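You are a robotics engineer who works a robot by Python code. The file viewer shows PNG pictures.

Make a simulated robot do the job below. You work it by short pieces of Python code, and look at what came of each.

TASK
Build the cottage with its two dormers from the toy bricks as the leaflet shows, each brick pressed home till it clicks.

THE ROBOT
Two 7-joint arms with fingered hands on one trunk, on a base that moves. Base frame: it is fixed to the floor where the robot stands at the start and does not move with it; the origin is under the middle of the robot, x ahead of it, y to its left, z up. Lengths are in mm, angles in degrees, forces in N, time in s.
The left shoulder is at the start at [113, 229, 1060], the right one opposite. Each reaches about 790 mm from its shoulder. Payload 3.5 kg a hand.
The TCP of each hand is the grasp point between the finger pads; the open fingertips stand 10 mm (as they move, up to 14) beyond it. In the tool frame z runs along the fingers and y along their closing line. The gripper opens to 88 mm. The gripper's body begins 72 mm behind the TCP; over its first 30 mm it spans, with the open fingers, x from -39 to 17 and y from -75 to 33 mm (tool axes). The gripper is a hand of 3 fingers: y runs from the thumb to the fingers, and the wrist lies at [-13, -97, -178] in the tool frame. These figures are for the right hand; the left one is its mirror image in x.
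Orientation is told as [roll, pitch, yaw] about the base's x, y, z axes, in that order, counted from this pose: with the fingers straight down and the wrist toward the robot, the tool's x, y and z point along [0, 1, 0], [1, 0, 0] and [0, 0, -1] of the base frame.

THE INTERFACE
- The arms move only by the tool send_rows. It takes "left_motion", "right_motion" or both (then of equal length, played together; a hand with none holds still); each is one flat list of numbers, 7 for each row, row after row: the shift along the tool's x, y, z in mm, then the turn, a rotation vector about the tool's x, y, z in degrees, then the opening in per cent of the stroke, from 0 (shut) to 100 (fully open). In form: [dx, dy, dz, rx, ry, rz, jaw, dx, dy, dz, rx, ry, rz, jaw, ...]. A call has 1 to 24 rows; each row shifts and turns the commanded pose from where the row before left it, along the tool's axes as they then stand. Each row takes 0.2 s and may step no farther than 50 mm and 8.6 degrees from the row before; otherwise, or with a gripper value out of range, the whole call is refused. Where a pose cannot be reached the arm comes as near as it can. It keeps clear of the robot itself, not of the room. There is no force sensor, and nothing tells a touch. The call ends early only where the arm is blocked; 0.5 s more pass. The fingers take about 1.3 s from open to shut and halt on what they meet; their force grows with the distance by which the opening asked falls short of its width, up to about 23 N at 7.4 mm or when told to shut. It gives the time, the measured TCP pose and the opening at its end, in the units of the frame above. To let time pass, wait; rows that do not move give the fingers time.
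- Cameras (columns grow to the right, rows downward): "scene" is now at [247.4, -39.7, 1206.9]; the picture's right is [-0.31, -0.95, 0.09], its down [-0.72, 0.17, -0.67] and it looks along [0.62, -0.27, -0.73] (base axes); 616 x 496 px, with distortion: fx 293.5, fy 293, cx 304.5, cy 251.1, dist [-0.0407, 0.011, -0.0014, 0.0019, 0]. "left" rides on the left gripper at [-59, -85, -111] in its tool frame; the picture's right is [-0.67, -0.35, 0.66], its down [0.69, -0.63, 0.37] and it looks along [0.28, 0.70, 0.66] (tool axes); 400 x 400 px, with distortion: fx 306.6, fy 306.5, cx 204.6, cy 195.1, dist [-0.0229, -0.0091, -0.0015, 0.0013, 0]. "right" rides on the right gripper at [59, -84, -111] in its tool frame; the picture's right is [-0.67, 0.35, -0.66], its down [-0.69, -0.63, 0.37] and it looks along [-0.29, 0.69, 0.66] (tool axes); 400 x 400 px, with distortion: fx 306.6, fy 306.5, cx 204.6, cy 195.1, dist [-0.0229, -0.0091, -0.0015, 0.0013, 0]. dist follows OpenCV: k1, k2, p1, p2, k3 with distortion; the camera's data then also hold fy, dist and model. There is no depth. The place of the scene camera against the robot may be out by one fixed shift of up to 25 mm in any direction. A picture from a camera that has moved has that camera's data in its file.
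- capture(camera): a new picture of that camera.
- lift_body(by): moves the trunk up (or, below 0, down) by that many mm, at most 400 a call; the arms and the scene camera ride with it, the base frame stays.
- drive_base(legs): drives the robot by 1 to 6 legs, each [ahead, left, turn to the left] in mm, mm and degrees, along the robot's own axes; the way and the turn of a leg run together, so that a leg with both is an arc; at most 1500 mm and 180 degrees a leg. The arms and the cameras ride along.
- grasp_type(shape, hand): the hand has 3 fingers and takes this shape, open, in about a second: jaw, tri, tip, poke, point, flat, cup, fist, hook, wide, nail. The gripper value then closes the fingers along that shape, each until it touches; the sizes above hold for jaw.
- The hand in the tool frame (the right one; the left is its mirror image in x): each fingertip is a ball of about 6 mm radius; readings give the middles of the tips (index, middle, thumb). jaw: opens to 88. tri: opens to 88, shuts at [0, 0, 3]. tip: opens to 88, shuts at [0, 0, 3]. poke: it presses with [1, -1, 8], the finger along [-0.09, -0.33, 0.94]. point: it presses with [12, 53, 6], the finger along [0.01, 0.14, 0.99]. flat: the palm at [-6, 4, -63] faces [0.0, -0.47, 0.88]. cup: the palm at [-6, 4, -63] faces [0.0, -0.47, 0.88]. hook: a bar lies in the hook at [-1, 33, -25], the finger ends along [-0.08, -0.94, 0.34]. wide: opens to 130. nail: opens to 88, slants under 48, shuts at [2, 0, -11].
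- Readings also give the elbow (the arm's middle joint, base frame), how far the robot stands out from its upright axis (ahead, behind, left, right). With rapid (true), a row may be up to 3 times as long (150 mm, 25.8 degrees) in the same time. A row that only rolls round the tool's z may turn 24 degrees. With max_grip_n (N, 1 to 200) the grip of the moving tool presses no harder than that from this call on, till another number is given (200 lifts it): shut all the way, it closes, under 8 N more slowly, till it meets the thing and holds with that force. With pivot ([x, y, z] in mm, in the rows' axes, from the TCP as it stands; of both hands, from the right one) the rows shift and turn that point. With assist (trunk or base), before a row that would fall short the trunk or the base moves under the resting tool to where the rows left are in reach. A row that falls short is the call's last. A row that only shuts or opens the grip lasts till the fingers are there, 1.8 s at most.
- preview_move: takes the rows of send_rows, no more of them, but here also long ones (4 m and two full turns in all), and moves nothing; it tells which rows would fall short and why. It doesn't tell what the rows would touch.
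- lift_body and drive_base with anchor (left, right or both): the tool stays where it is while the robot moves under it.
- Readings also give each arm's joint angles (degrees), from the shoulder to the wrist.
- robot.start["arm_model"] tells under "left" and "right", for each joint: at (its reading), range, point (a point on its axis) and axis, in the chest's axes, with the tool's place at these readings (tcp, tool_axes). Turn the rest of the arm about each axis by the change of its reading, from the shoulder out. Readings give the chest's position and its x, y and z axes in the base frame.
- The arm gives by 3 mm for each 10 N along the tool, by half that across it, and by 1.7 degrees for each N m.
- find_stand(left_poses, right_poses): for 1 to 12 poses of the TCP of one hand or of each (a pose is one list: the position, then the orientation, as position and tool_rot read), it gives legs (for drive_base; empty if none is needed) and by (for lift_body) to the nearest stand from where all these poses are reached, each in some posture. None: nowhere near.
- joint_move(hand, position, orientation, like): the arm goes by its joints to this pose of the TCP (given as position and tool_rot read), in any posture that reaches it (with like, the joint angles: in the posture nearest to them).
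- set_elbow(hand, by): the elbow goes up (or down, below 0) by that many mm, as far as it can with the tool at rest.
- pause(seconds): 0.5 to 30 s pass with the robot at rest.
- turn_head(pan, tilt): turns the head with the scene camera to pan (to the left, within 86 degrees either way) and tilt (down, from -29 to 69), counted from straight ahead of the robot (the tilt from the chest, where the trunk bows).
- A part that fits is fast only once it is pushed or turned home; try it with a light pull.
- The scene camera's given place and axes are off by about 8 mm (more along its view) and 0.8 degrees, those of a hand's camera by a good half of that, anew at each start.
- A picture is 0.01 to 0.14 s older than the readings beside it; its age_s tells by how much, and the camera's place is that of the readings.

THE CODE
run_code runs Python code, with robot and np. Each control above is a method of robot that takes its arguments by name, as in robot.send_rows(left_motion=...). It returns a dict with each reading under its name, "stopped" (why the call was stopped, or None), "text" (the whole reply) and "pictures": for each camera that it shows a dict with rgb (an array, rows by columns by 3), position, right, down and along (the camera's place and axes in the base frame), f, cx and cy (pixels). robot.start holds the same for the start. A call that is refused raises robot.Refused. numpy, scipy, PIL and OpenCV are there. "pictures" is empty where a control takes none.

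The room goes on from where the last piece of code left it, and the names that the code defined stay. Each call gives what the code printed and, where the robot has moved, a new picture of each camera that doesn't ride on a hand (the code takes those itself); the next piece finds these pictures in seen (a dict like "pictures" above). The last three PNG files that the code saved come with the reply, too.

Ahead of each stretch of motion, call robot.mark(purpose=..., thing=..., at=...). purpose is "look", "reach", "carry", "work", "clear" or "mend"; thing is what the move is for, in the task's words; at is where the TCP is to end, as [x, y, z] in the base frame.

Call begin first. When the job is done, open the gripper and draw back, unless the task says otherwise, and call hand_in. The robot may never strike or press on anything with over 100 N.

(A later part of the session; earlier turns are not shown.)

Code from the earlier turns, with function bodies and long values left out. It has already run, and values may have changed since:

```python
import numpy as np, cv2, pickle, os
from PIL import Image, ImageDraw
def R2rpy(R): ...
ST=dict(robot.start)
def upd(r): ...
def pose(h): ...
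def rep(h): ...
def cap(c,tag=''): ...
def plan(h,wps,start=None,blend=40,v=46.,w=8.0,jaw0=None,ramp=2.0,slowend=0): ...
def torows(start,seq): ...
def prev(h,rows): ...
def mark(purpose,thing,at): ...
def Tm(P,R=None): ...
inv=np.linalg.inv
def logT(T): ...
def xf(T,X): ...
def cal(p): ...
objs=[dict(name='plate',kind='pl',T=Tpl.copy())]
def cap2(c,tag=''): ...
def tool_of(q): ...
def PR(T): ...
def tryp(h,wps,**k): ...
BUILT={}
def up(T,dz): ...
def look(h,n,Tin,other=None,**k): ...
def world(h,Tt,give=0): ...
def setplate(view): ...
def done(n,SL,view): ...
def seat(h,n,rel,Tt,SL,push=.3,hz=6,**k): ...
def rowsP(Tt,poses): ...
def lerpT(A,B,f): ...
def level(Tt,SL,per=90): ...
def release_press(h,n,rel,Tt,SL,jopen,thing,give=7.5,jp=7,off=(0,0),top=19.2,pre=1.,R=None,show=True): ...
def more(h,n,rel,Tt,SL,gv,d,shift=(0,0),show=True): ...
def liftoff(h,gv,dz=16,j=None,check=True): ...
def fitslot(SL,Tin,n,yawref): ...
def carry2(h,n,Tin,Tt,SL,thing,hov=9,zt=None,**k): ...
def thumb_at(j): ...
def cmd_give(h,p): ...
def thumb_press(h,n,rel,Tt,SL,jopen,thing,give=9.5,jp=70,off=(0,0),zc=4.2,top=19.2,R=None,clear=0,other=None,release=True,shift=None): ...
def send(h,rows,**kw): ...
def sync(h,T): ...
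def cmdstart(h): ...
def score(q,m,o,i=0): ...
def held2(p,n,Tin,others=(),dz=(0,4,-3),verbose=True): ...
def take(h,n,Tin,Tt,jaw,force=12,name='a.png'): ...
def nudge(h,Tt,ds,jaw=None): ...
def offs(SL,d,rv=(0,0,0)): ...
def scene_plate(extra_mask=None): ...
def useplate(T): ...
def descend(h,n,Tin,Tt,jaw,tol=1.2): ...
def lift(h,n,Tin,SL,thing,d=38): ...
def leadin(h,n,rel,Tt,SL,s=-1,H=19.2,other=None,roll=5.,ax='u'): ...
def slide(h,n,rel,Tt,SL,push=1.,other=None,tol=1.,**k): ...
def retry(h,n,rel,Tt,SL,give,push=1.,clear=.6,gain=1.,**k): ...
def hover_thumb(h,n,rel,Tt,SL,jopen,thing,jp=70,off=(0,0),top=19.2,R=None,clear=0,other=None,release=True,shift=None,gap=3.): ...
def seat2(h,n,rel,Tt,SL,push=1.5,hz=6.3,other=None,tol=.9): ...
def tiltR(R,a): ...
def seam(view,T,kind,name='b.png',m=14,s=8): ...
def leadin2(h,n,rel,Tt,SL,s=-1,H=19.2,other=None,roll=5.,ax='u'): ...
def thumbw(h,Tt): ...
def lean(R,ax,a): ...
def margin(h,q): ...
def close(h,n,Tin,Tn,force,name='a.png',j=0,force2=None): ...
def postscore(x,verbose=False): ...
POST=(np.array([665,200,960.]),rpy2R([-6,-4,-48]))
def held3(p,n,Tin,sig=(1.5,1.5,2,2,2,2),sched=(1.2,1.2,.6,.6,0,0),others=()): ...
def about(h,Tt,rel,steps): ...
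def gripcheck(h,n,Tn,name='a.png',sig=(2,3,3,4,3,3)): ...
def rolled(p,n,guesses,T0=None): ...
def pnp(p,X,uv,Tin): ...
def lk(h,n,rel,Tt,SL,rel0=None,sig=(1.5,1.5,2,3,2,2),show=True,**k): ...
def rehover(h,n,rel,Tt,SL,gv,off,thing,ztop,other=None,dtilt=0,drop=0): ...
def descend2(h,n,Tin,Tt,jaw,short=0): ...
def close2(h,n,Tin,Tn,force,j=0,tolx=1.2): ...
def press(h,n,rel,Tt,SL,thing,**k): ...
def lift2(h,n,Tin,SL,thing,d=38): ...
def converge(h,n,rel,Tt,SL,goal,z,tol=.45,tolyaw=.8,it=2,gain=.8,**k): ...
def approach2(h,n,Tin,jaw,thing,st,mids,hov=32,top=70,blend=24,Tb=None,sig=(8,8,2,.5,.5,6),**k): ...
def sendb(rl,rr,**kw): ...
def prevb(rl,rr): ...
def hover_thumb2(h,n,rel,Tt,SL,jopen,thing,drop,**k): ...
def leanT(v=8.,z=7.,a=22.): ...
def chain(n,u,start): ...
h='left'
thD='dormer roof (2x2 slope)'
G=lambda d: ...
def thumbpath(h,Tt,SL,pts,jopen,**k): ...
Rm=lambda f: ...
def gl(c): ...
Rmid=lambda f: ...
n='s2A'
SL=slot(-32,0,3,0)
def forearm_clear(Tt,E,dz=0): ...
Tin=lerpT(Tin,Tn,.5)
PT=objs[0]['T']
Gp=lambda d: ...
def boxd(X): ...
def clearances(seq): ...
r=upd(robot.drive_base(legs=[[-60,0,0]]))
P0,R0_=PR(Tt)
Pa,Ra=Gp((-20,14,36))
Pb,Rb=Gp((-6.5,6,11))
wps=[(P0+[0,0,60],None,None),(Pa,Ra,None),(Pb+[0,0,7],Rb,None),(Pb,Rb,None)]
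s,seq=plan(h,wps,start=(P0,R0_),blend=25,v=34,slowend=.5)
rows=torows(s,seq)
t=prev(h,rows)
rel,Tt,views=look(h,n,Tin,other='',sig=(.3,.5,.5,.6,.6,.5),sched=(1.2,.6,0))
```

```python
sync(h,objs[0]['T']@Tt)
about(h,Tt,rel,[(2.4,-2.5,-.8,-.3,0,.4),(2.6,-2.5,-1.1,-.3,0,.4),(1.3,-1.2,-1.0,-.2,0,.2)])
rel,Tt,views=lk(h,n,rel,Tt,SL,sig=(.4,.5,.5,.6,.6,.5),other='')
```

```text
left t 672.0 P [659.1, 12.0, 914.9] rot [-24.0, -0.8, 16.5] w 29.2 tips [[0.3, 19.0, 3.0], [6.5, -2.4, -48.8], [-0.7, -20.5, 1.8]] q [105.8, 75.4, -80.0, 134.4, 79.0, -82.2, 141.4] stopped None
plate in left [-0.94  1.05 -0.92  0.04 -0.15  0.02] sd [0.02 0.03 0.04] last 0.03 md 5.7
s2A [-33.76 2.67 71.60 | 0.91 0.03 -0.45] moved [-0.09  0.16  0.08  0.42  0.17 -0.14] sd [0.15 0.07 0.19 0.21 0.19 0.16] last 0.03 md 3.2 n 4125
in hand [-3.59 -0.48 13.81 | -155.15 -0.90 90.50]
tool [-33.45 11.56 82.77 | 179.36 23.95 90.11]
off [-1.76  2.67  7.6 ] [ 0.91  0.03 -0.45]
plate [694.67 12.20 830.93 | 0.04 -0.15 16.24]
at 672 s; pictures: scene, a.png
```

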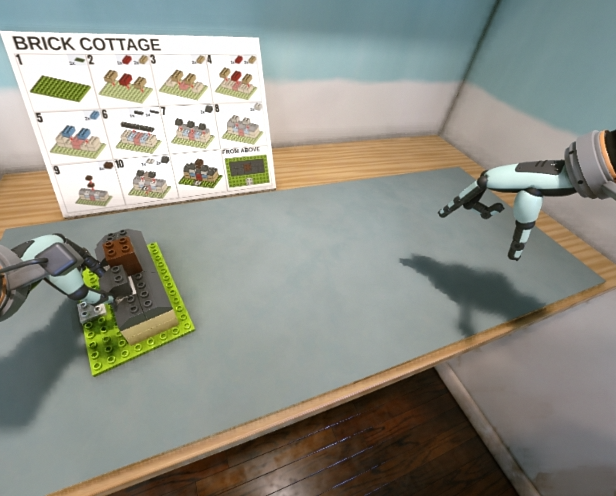

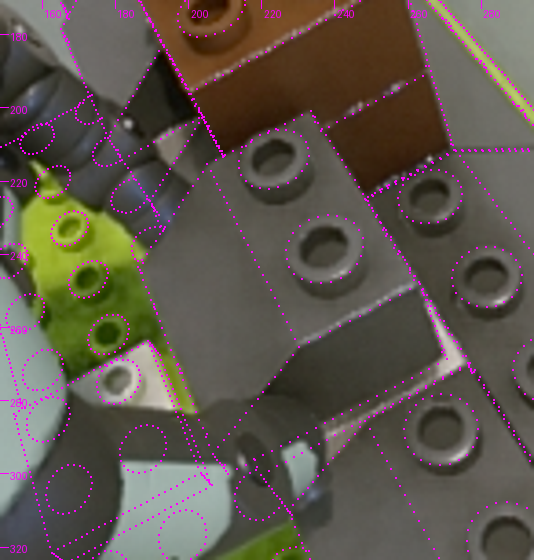

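```python
about(h,Tt,rel,[(.8,-1.4,-.6,-.5,0,.2),(.6,-1.1,-.7,-.4,0,.2)])
rel,Tt,views=lk(h,n,rel,Tt,SL,sig=(.4,.5,.5,.6,.6,.5),other='')
```

```text
left t 672.7 P [661.8, 9.4, 913.9] rot [-24.7, -0.8, 17.1] w 29.2 tips [[0.3, 19.0, 3.0], [6.5, -2.4, -48.8], [-0.7, -20.5, 1.8]] q [105.5, 74.8, -80.0, 134.1, 78.2, -82.4, 142.6] stopped None
plate in left [-0.25 -1.76 -1.36 -0.03 -0.09  0.01] sd [0.02 0.03 0.04] last 0.03 md 5.7
s2A [-32.14 -0.69 70.55 | 0.06 0.16 0.26] moved [-0.18 -0.09  0.05 -0.19  0.19  0.19] sd [0.15 0.08 0.19 0.25 0.19 0.17] last 0.01 md 3.3 n 4096
in hand [-3.69 -0.66 13.79 | -155.33 -0.99 90.25]
tool [-31.74 8.42 81.56 | 179.30 24.61 90.62]
off [-0.14 -0.69  6.55] [0.06 0.16 0.26]
plate [694.92 10.44 830.49 | -0.03 -0.09 16.24]
at 673 s; pictures: scene, a.png
```

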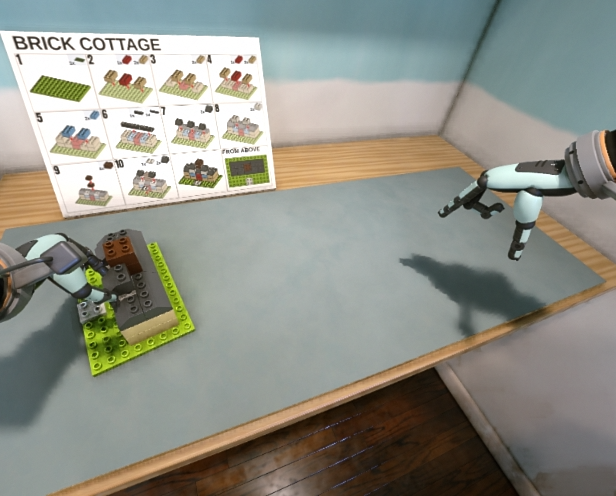

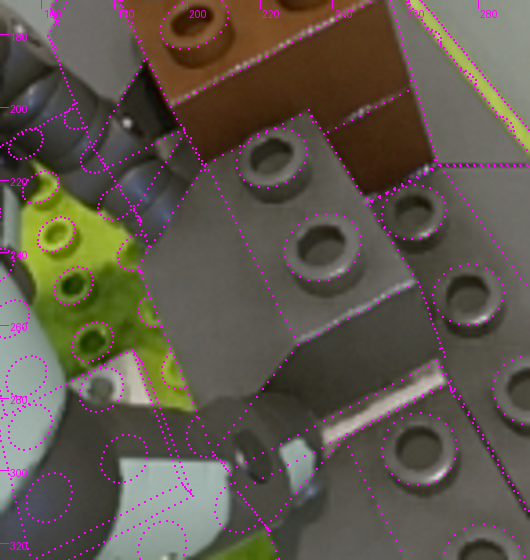

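```python
about(h,Tt,rel,[(.25,.6,-1.2,0,0,-.2),(0,0,-1.7,0),(0,0,-1.4,0)])
rel,Tt,views=lk(h,n,rel,Tt,SL,sig=(.5,.6,.8,1.2,.8,.6),other='')
```

```text
left t 673.5 P [662.5, 11.3, 909.3] rot [-24.7, -1.0, 17.0] w 28.3 tips [[0.3, 19.0, 3.0], [6.5, -2.4, -48.8], [-0.5, -21.0, 2.0]] q [104.8, 75.0, -80.1, 134.2, 77.2, -81.9, 142.5] stopped None
plate in left [-0.5   1.27 -2.02  0.   -0.11 -0.02] sd [0.02 0.03 0.04] last 0.03 md 5.5
s2A [-31.64 0.30 67.30 | -1.93 -0.07 0.20] moved [-0.09 -0.41  0.31 -1.97 -0.22 -0.02] sd [0.15 0.09 0.2  0.25 0.18 0.18] last 0.03 md 3.2 n 4128
in hand [-4.19 -0.76 13.67 | -157.30 -0.81 90.36]
tool [-31.14 9.82 77.99 | 179.27 24.63 90.56]
off [0.36 0.3  3.3 ] [-1.93 -0.08  0.19]
plate [694.08 11.52 829.83 | 0.00 -0.11 16.22]
at 674 s; pictures: scene, a.png
```

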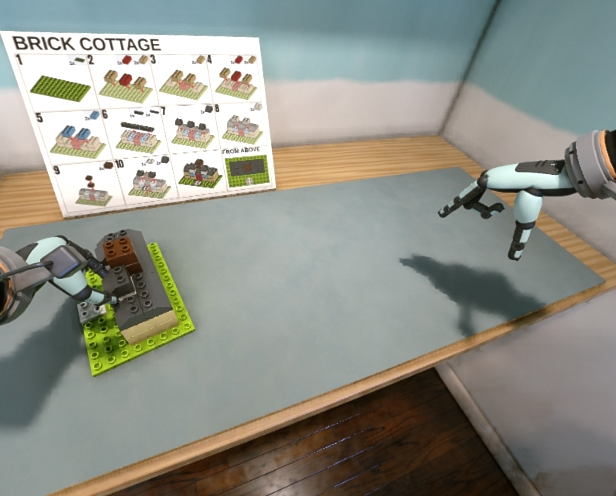

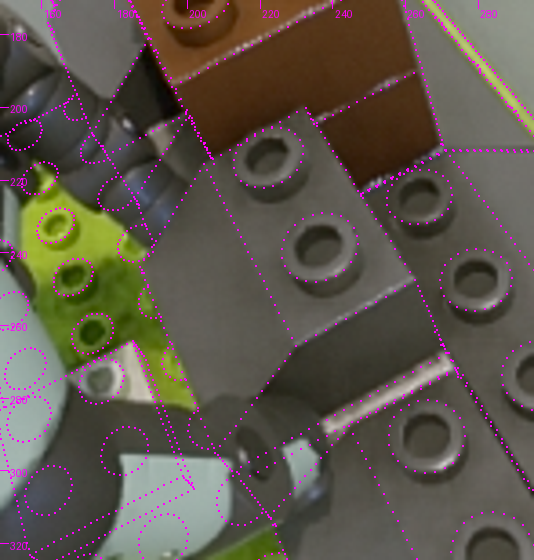

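```python
sync(h,objs[0]['T']@Tt)
Ra_=Tt[:3,:3]; Rb_=tiltR(level(Tt,SL),11); t0=xf(Tt,thumb_at(47))-SL[:3,3]; print(t0,R2rpy(Ra_),R2rpy(Rb_))
pts=[(t0+[0,3,8],Ra_,47),((t0[0],14,38),Rmid(.2),50),((-4,13,42),Rmid(.6),68),((2,-2.8,36.5),Rb_,70)]
wps=[(SL[:3,3]+np.array(p_,float)-R_@thumb_at(j),R_,j) for p_,R_,j in pts]
s,seq=plan(h,wps,start=PR(Tt),jaw0=47,v=20,w=7,blend=6,ramp=1.2)
BOX=[((-80,-48,0),(80,16,68)),((-16,-32,0),(16,0,106.4)),((16,-16,0),(48,16,87.2)),((-48,-16,0),(-16,0,90.5))]
for P_,R_,j in seq:
    T=Tm(P_,R_); y=-thumb_at(j)[1]; print((xf(T,thumb_at(j))-SL[:3,3]).round(),'index',xf(T,[0,y,3]).round(),'%.0f'%boxd(xf(T,[(0,y,3),(-3,y+8,-15),(-8,y+12,-45)])),'middle %.0f'%boxd(xf(T,[(7,12,-25),(7,30,-28),(7,-3,-40)])))
rows=torows(s,seq); t=prev(h,rows); print(t[:80])
```

```text
[-26.42   8.41  11.49] [-24.64  -0.66   0.86] [  0. -11.   0.]
[-26.  11.  19.] index [-4. 11. 83.] 11 middle 30
[-26.  14.  36.] index [ -1.  14. 102.] 14 middle 36
[-14.  13.  40.] index [ 20.  14. 110.] 15 middle 38
[-3. 10. 41.] index [ 38.  11. 114.] 25 middle 38
[ 0.  1. 38.] index [ 42.   1. 114.] 27 middle 32
[ 2. -3. 37.] index [ 44.  -3. 114.] 27 middle 31
every row is in reach
left fingertips at the last pose, as now bent (base frame)
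at 674 s; pictures: scene
```

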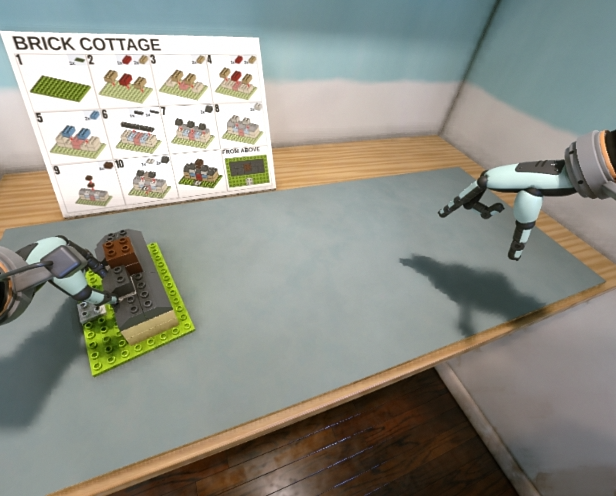

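```python
mark('work',thD,xf(objs[0]['T'],SL[:3,3]+[38,-3,30]))
send(h,[[0,0,0,0,0,0,47]]); send(h,rows,max_grip_n=200); rep(h)
rel,Tt,views=look(h,n,inv(Tt)@rel,other='',rel0=up(SL,3.3),sig=(.5,1,2,3,2,1.5),sched=(1.5,.6,0)); print('off',logT(inv(SL)@rel),'thumb',thumbw(h,Tt)-SL[:3,3])
```

```text
left t 676.6 P [702.0, 10.3, 942.0] rot [-0.1, -11.2, 16.1] w 60.3 tips [[0.1, 36.1, 3.5], [6.9, -2.6, -39.7], [0.3, -36.6, 1.7]] q [119.5, 59.9, -87.9, 121.1, 93.4, -108.3, 140.3] stopped None
plate in left [ 0.86  0.16 -0.66 -0.09  0.07 -0.01] sd [0.04 0.02 0.04] last 0.01 md 3.6
s2A [-31.66 0.03 68.11 | -2.88 -1.07 -0.36] moved [ 0.35  0.02  0.8  -2.88 -1.06 -0.38] sd [0.1  0.11 0.19 0.12 0.18 0.15] last 0.03 md 3.7 n 5877
in hand [2.34 -46.05 33.12 | 177.11 -10.19 90.27]
tool [7.03 -2.35 109.58 | 168.75 0.03 89.90]
off [ 0.34  0.03  4.11 -2.88 -1.06 -0.38] thumb [ 3.47 -1.99 36.77]
at 677 s; pictures: scene, a.png
```

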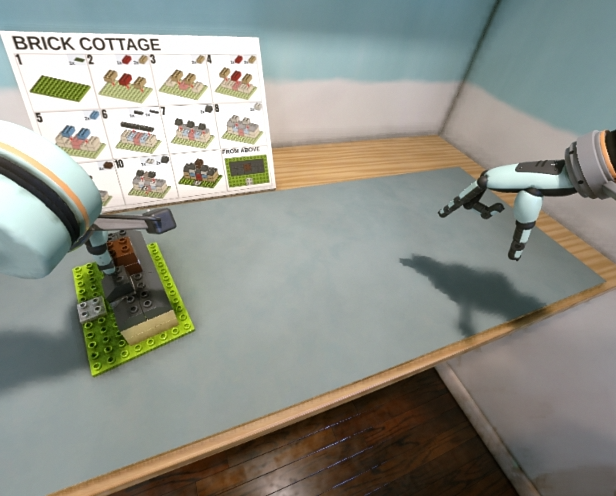

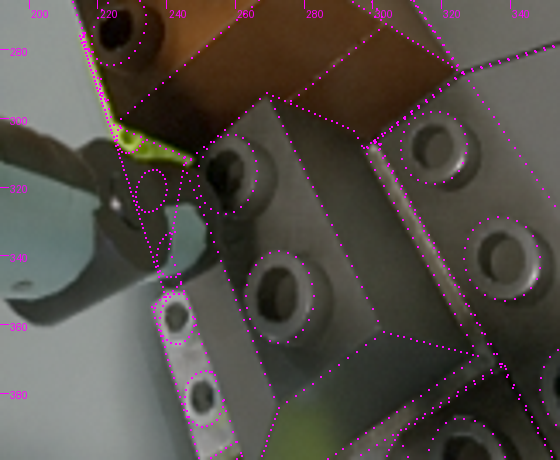

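```python
rel,Tt,views,gv=press(h,n,rel,Tt,SL,thD,off=(2,-3.4),give=9,zc=5.5,ff=(1.6,0),sched=(1.5,.6,0),other='')
```

```text
left t 678.2 P [699.9, 4.9, 931.5] rot [-0.6, -10.1, 15.8] w 60.8 tips [[0.1, 36.1, 3.5], [6.9, -2.6, -39.7], [2.0, -35.2, 3.2]] q [117.8, 58.9, -87.9, 120.1, 92.3, -106.8, 139.8] stopped None
plate in left [ 0.86 -0.65  0.49 -0.12  0.05 -0.02] sd [0.04 0.02 0.04] last 0.00 md 3.4
s2A [-32.10 0.11 64.50 | 0.73 -0.15 -0.05] moved [-0.11  0.1  -0.29  0.73 -0.15 -0.05] sd [0.09 0.1  0.2  0.13 0.19 0.12] last 0.03 md 3.8 n 5078
in hand [6.32 -42.07 27.33 | -178.81 -9.94 89.69]
tool [4.49 -6.20 98.83 | 169.91 0.41 89.64]
off [-0.1   0.11  0.5   0.73 -0.15 -0.05] give 10.3 thumb [ 2.41 -4.05 25.5 ]
plate [695.08 11.14 832.34 | -0.12 0.05 16.21]
at 678 s; pictures: scene, a.png, b.png
```

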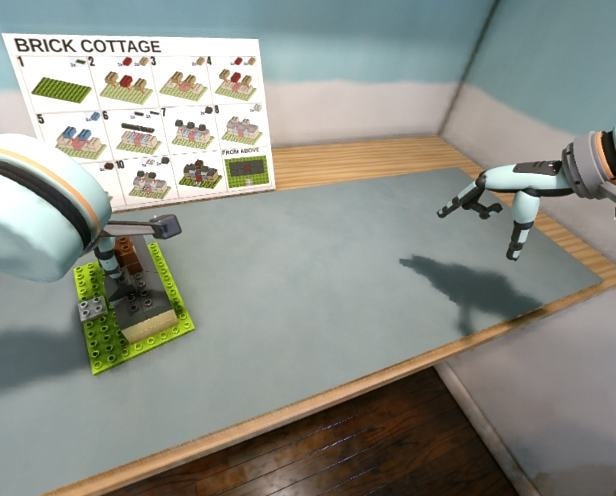

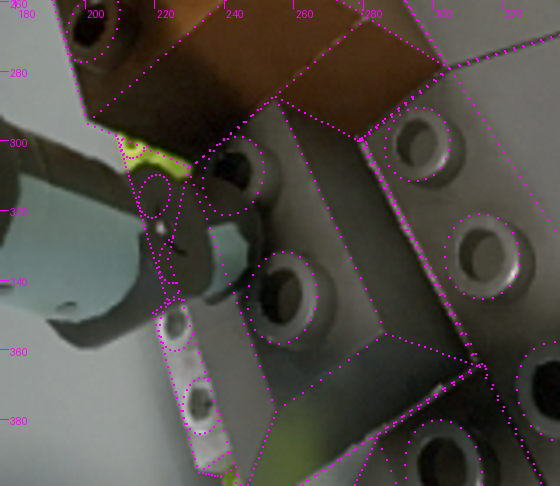

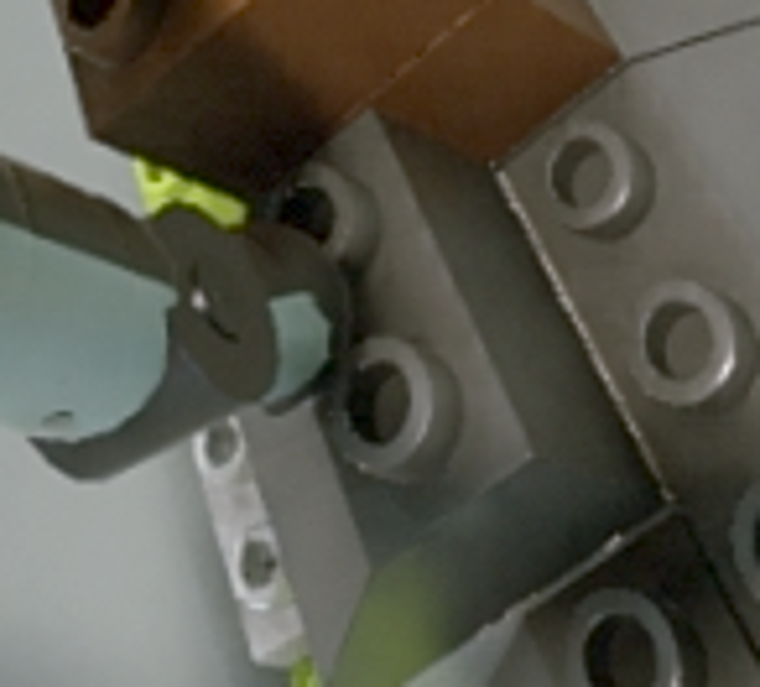

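```python
done(n,SL,views[0])
st=cmdstart(h); mark('clear','the finished cottage',POST[0])
wps=[(st[0]+[0,0,60],None,None),(POST[0],POST[1],100)]
ok=tryp(h,wps,start=st,blend=24,v=36); print(ok); assert ok[0]
s,seq=plan(h,wps,start=st,blend=24,v=36); send(h,torows(s,seq)); rep(h)
r_=scene_plate()
p2=cap2('left','final'); Image.fromarray(p2['rgb'][:220,160:]).resize((1440,1320),Image.BICUBIC).save('b.png')
p3=cap('scene'); Image.fromarray(p3['rgb'][215:390,55:215]).resize((960,1050),Image.BICUBIC).save('a.png')
```

```text
plate [695.08 11.14 832.34 | -0.12 0.05 16.21]
aim minus tracked [-0.24 -3.05 -0.04]
(True, 12, 'every row is in reach')
left t 681.0 P [665.5, 198.7, 959.3] rot [-6.4, -4.6, -48.3] w 85.9 tips [[0.2, 48.3, 1.9], [6.9, -2.6, -39.7], [-0.1, -49.7, 0.4]] q [92.4, 101.6, -69.5, 105.9, 146.1, -63.2, -10.1] stopped None
plate in scene [-1.63 -1.76 -0.11 -0.03  0.02  0.32] sd [0.19 0.07 0.21] last 0.02 md 8.8
plate (scene) [694.02 8.99 831.74 | -0.03 0.03 16.53]
at 681 s; pictures: scene, b.png, a.png
```

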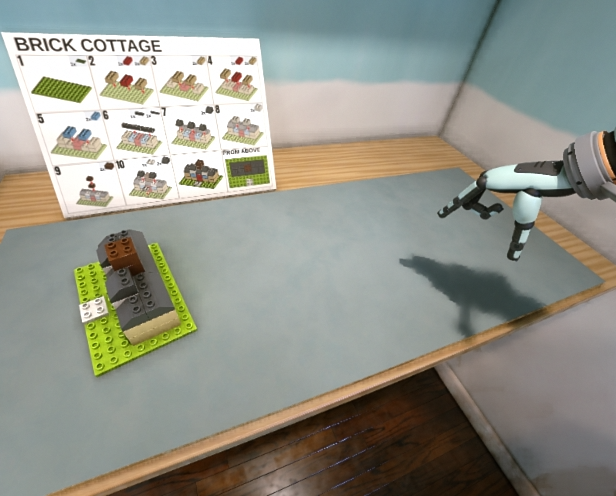

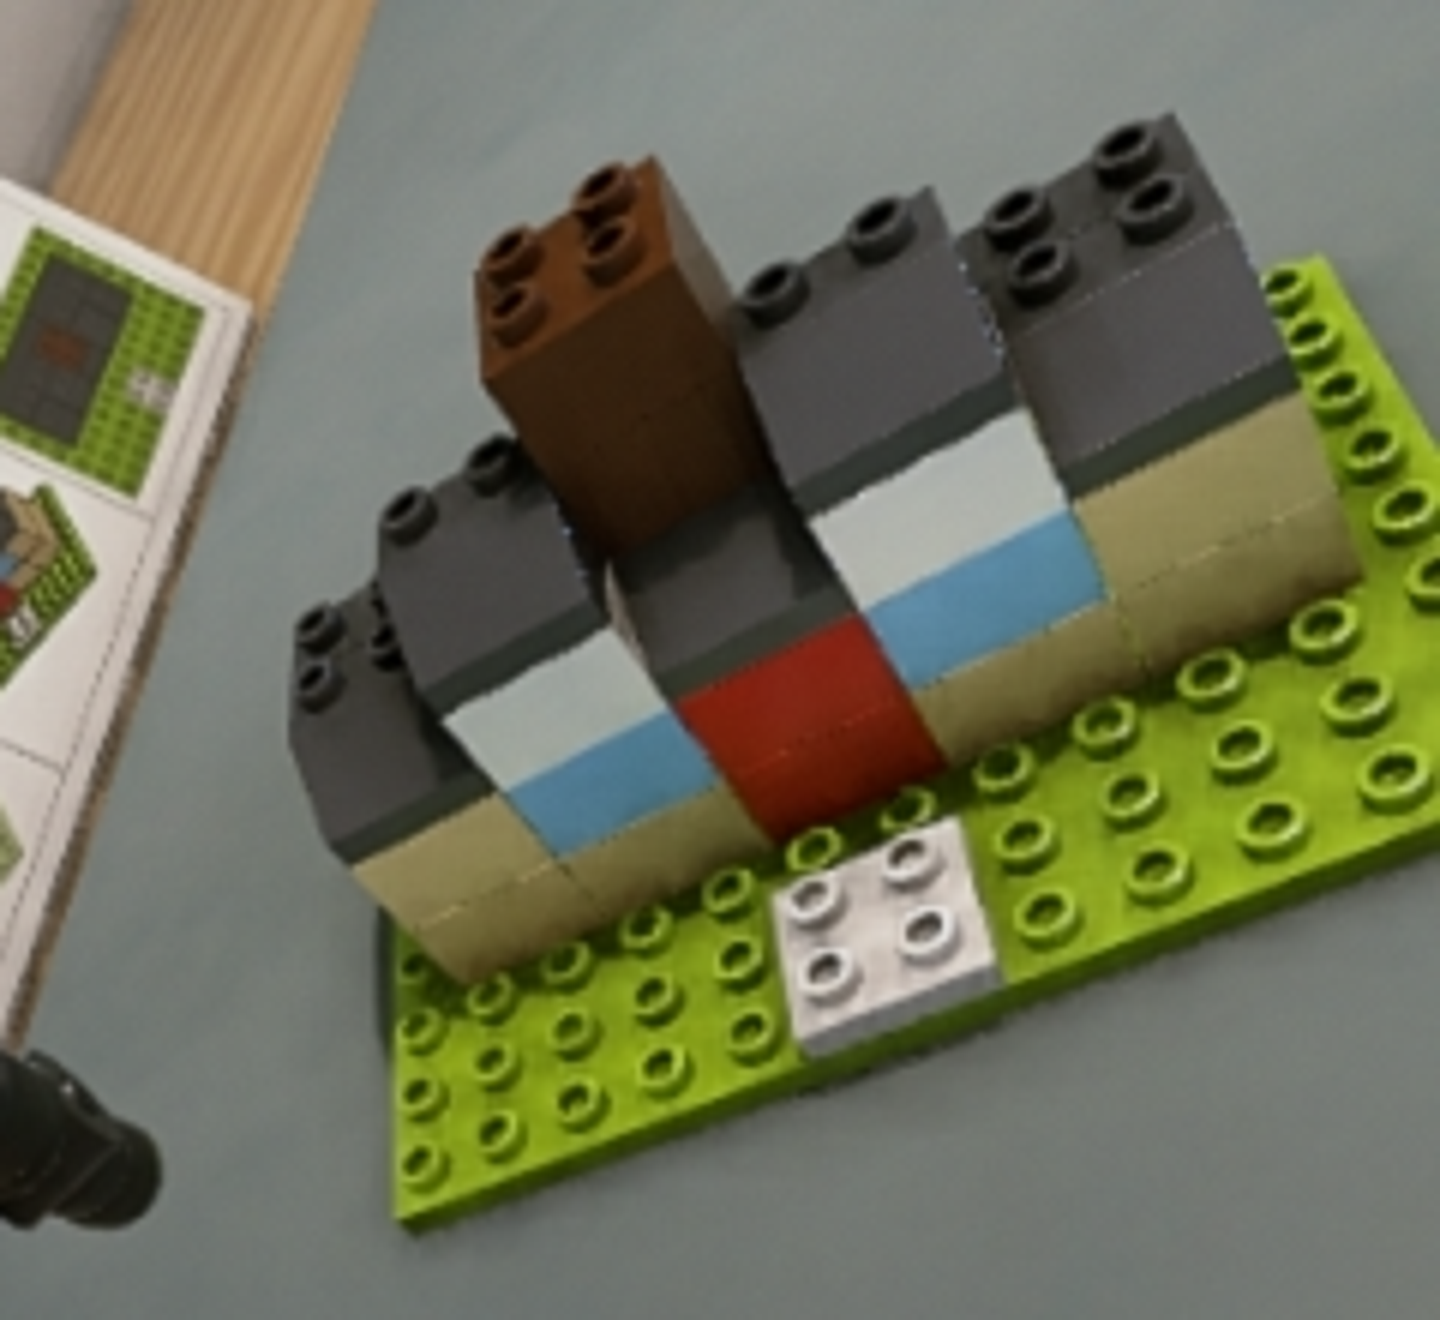

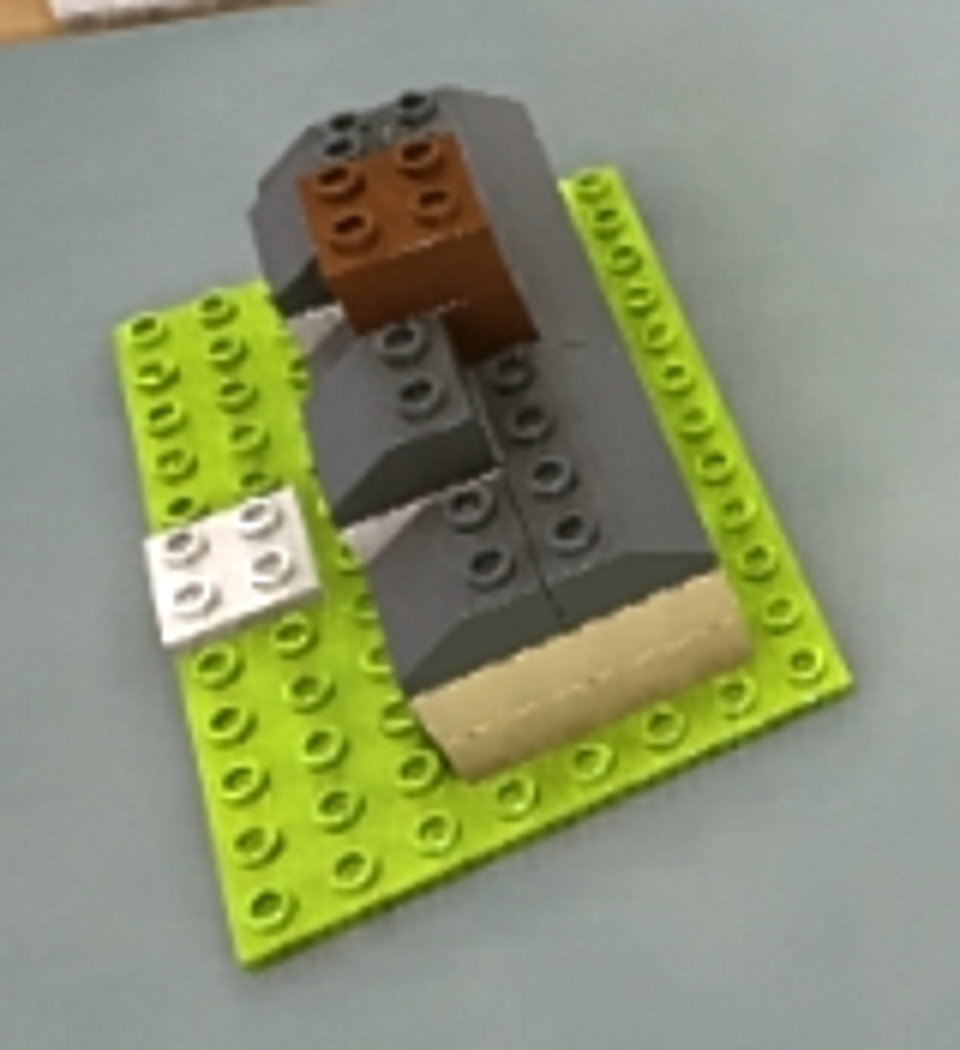

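```python
useplate(r_[2])
for nm in ('s2A','s2B'):
    S_=BUILT.pop(nm); Tt_=tool_of(cal(cap2('left','f')))
    try:
        rel_,_,vw=look('left',nm,inv(inv(objs[0]['T'])@Tt_)@S_,other='',rel0=S_,sig=(.2,.2,2,1.5,1.5,.3),sched=(1.2,.6,0),name='c.png' if nm=='s2A' else 'a.png'); print(nm,'off',logT(inv(S_)@rel_))
    finally:
        BUILT[nm]=S_
p3=cap('scene'); Image.fromarray(p3['rgb'][145:205,120:280]).resize((1440,540),Image.BICUBIC).save('b.png')
print(len(BUILT),'bricks; loose:',[o_['name'] for o_ in objs[1:] if o_['name'] not in BUILT])
```

```text
plate in left [ 0.53  1.83 -0.38  0.25  0.06 -0.11] sd [0.04 0.09 0.06] last 0.02 md 6.6
s2A [-31.89 -0.03 63.83 | 1.28 -0.02 0.04] moved [ 0.11 -0.03 -0.17  1.28 -0.02  0.04] sd [0.09 0.19 0.12 0.35 0.3  0.25] last 0.03 md 2.6 n 1892
in hand [-125.27 142.06 88.60 | -171.71 3.72 25.28]
tool [26.21 190.98 125.99 | 175.21 6.32 24.82]
s2A off [ 0.11 -0.03 -0.17  1.28 -0.02  0.04]
plate in left [ 0.54  1.82 -0.41  0.25  0.08 -0.12] sd [0.04 0.09 0.06] last 0.02 md 6.3
s2B [31.94 -0.02 64.03 | 0.79 -0.64 0.10] moved [-0.06 -0.02  0.03  0.79 -0.64  0.1 ] sd [0.12 0.19 0.14 0.48 0.38 0.27] last 0.02 md 3.7 n 1361
in hand [-67.68 169.33 84.32 | -172.19 4.32 25.31]
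tool [26.11 190.99 126.03 | 175.20 6.30 24.84]
s2B off [-0.06 -0.02  0.03  0.79 -0.64  0.1 ]
22 bricks; loose: []
at 681 s; pictures: c.png, a.png, b.png
```

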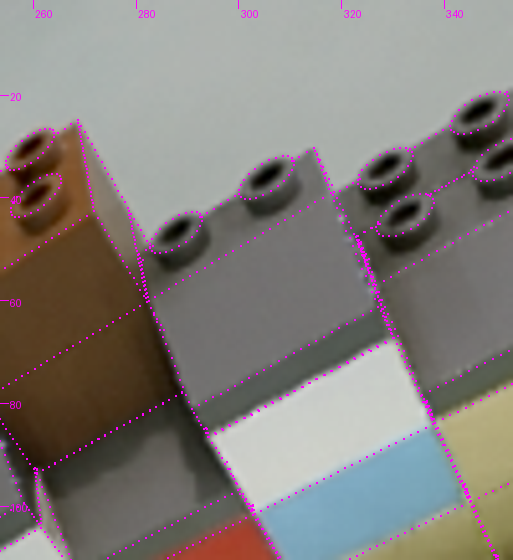

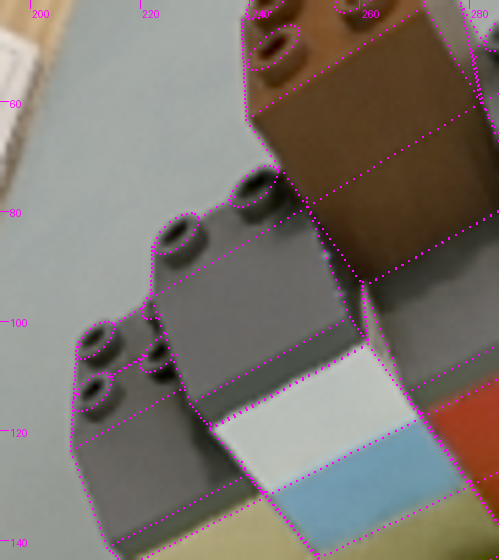

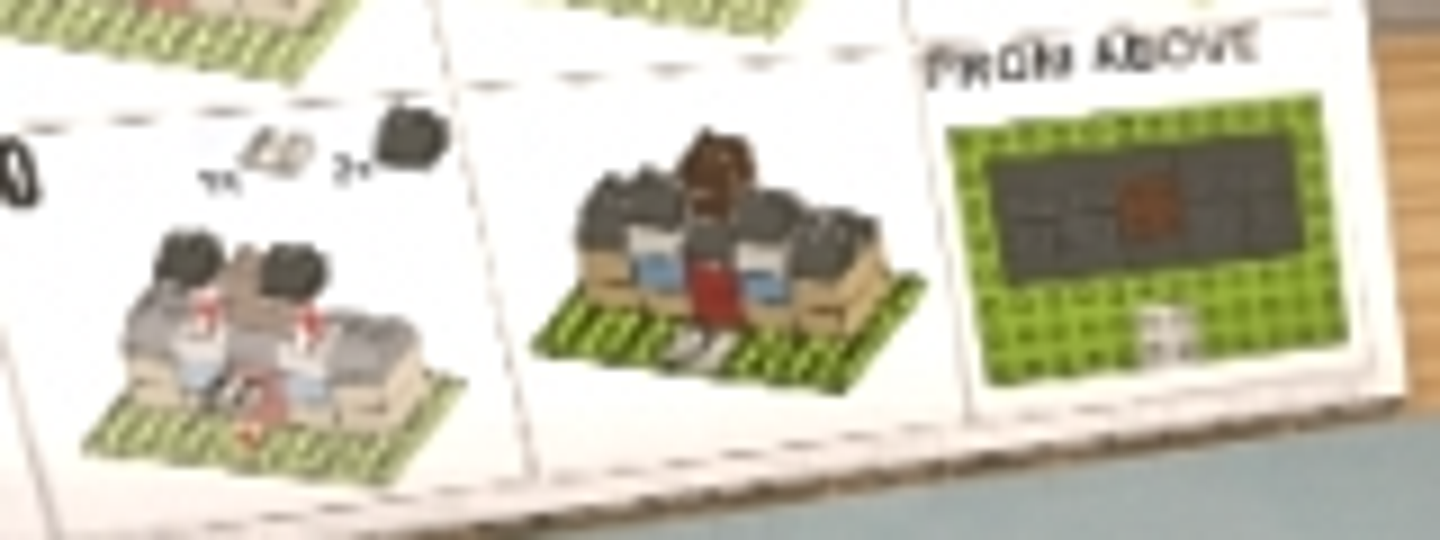

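Request:
hand_in()

```text
Handed in.
```

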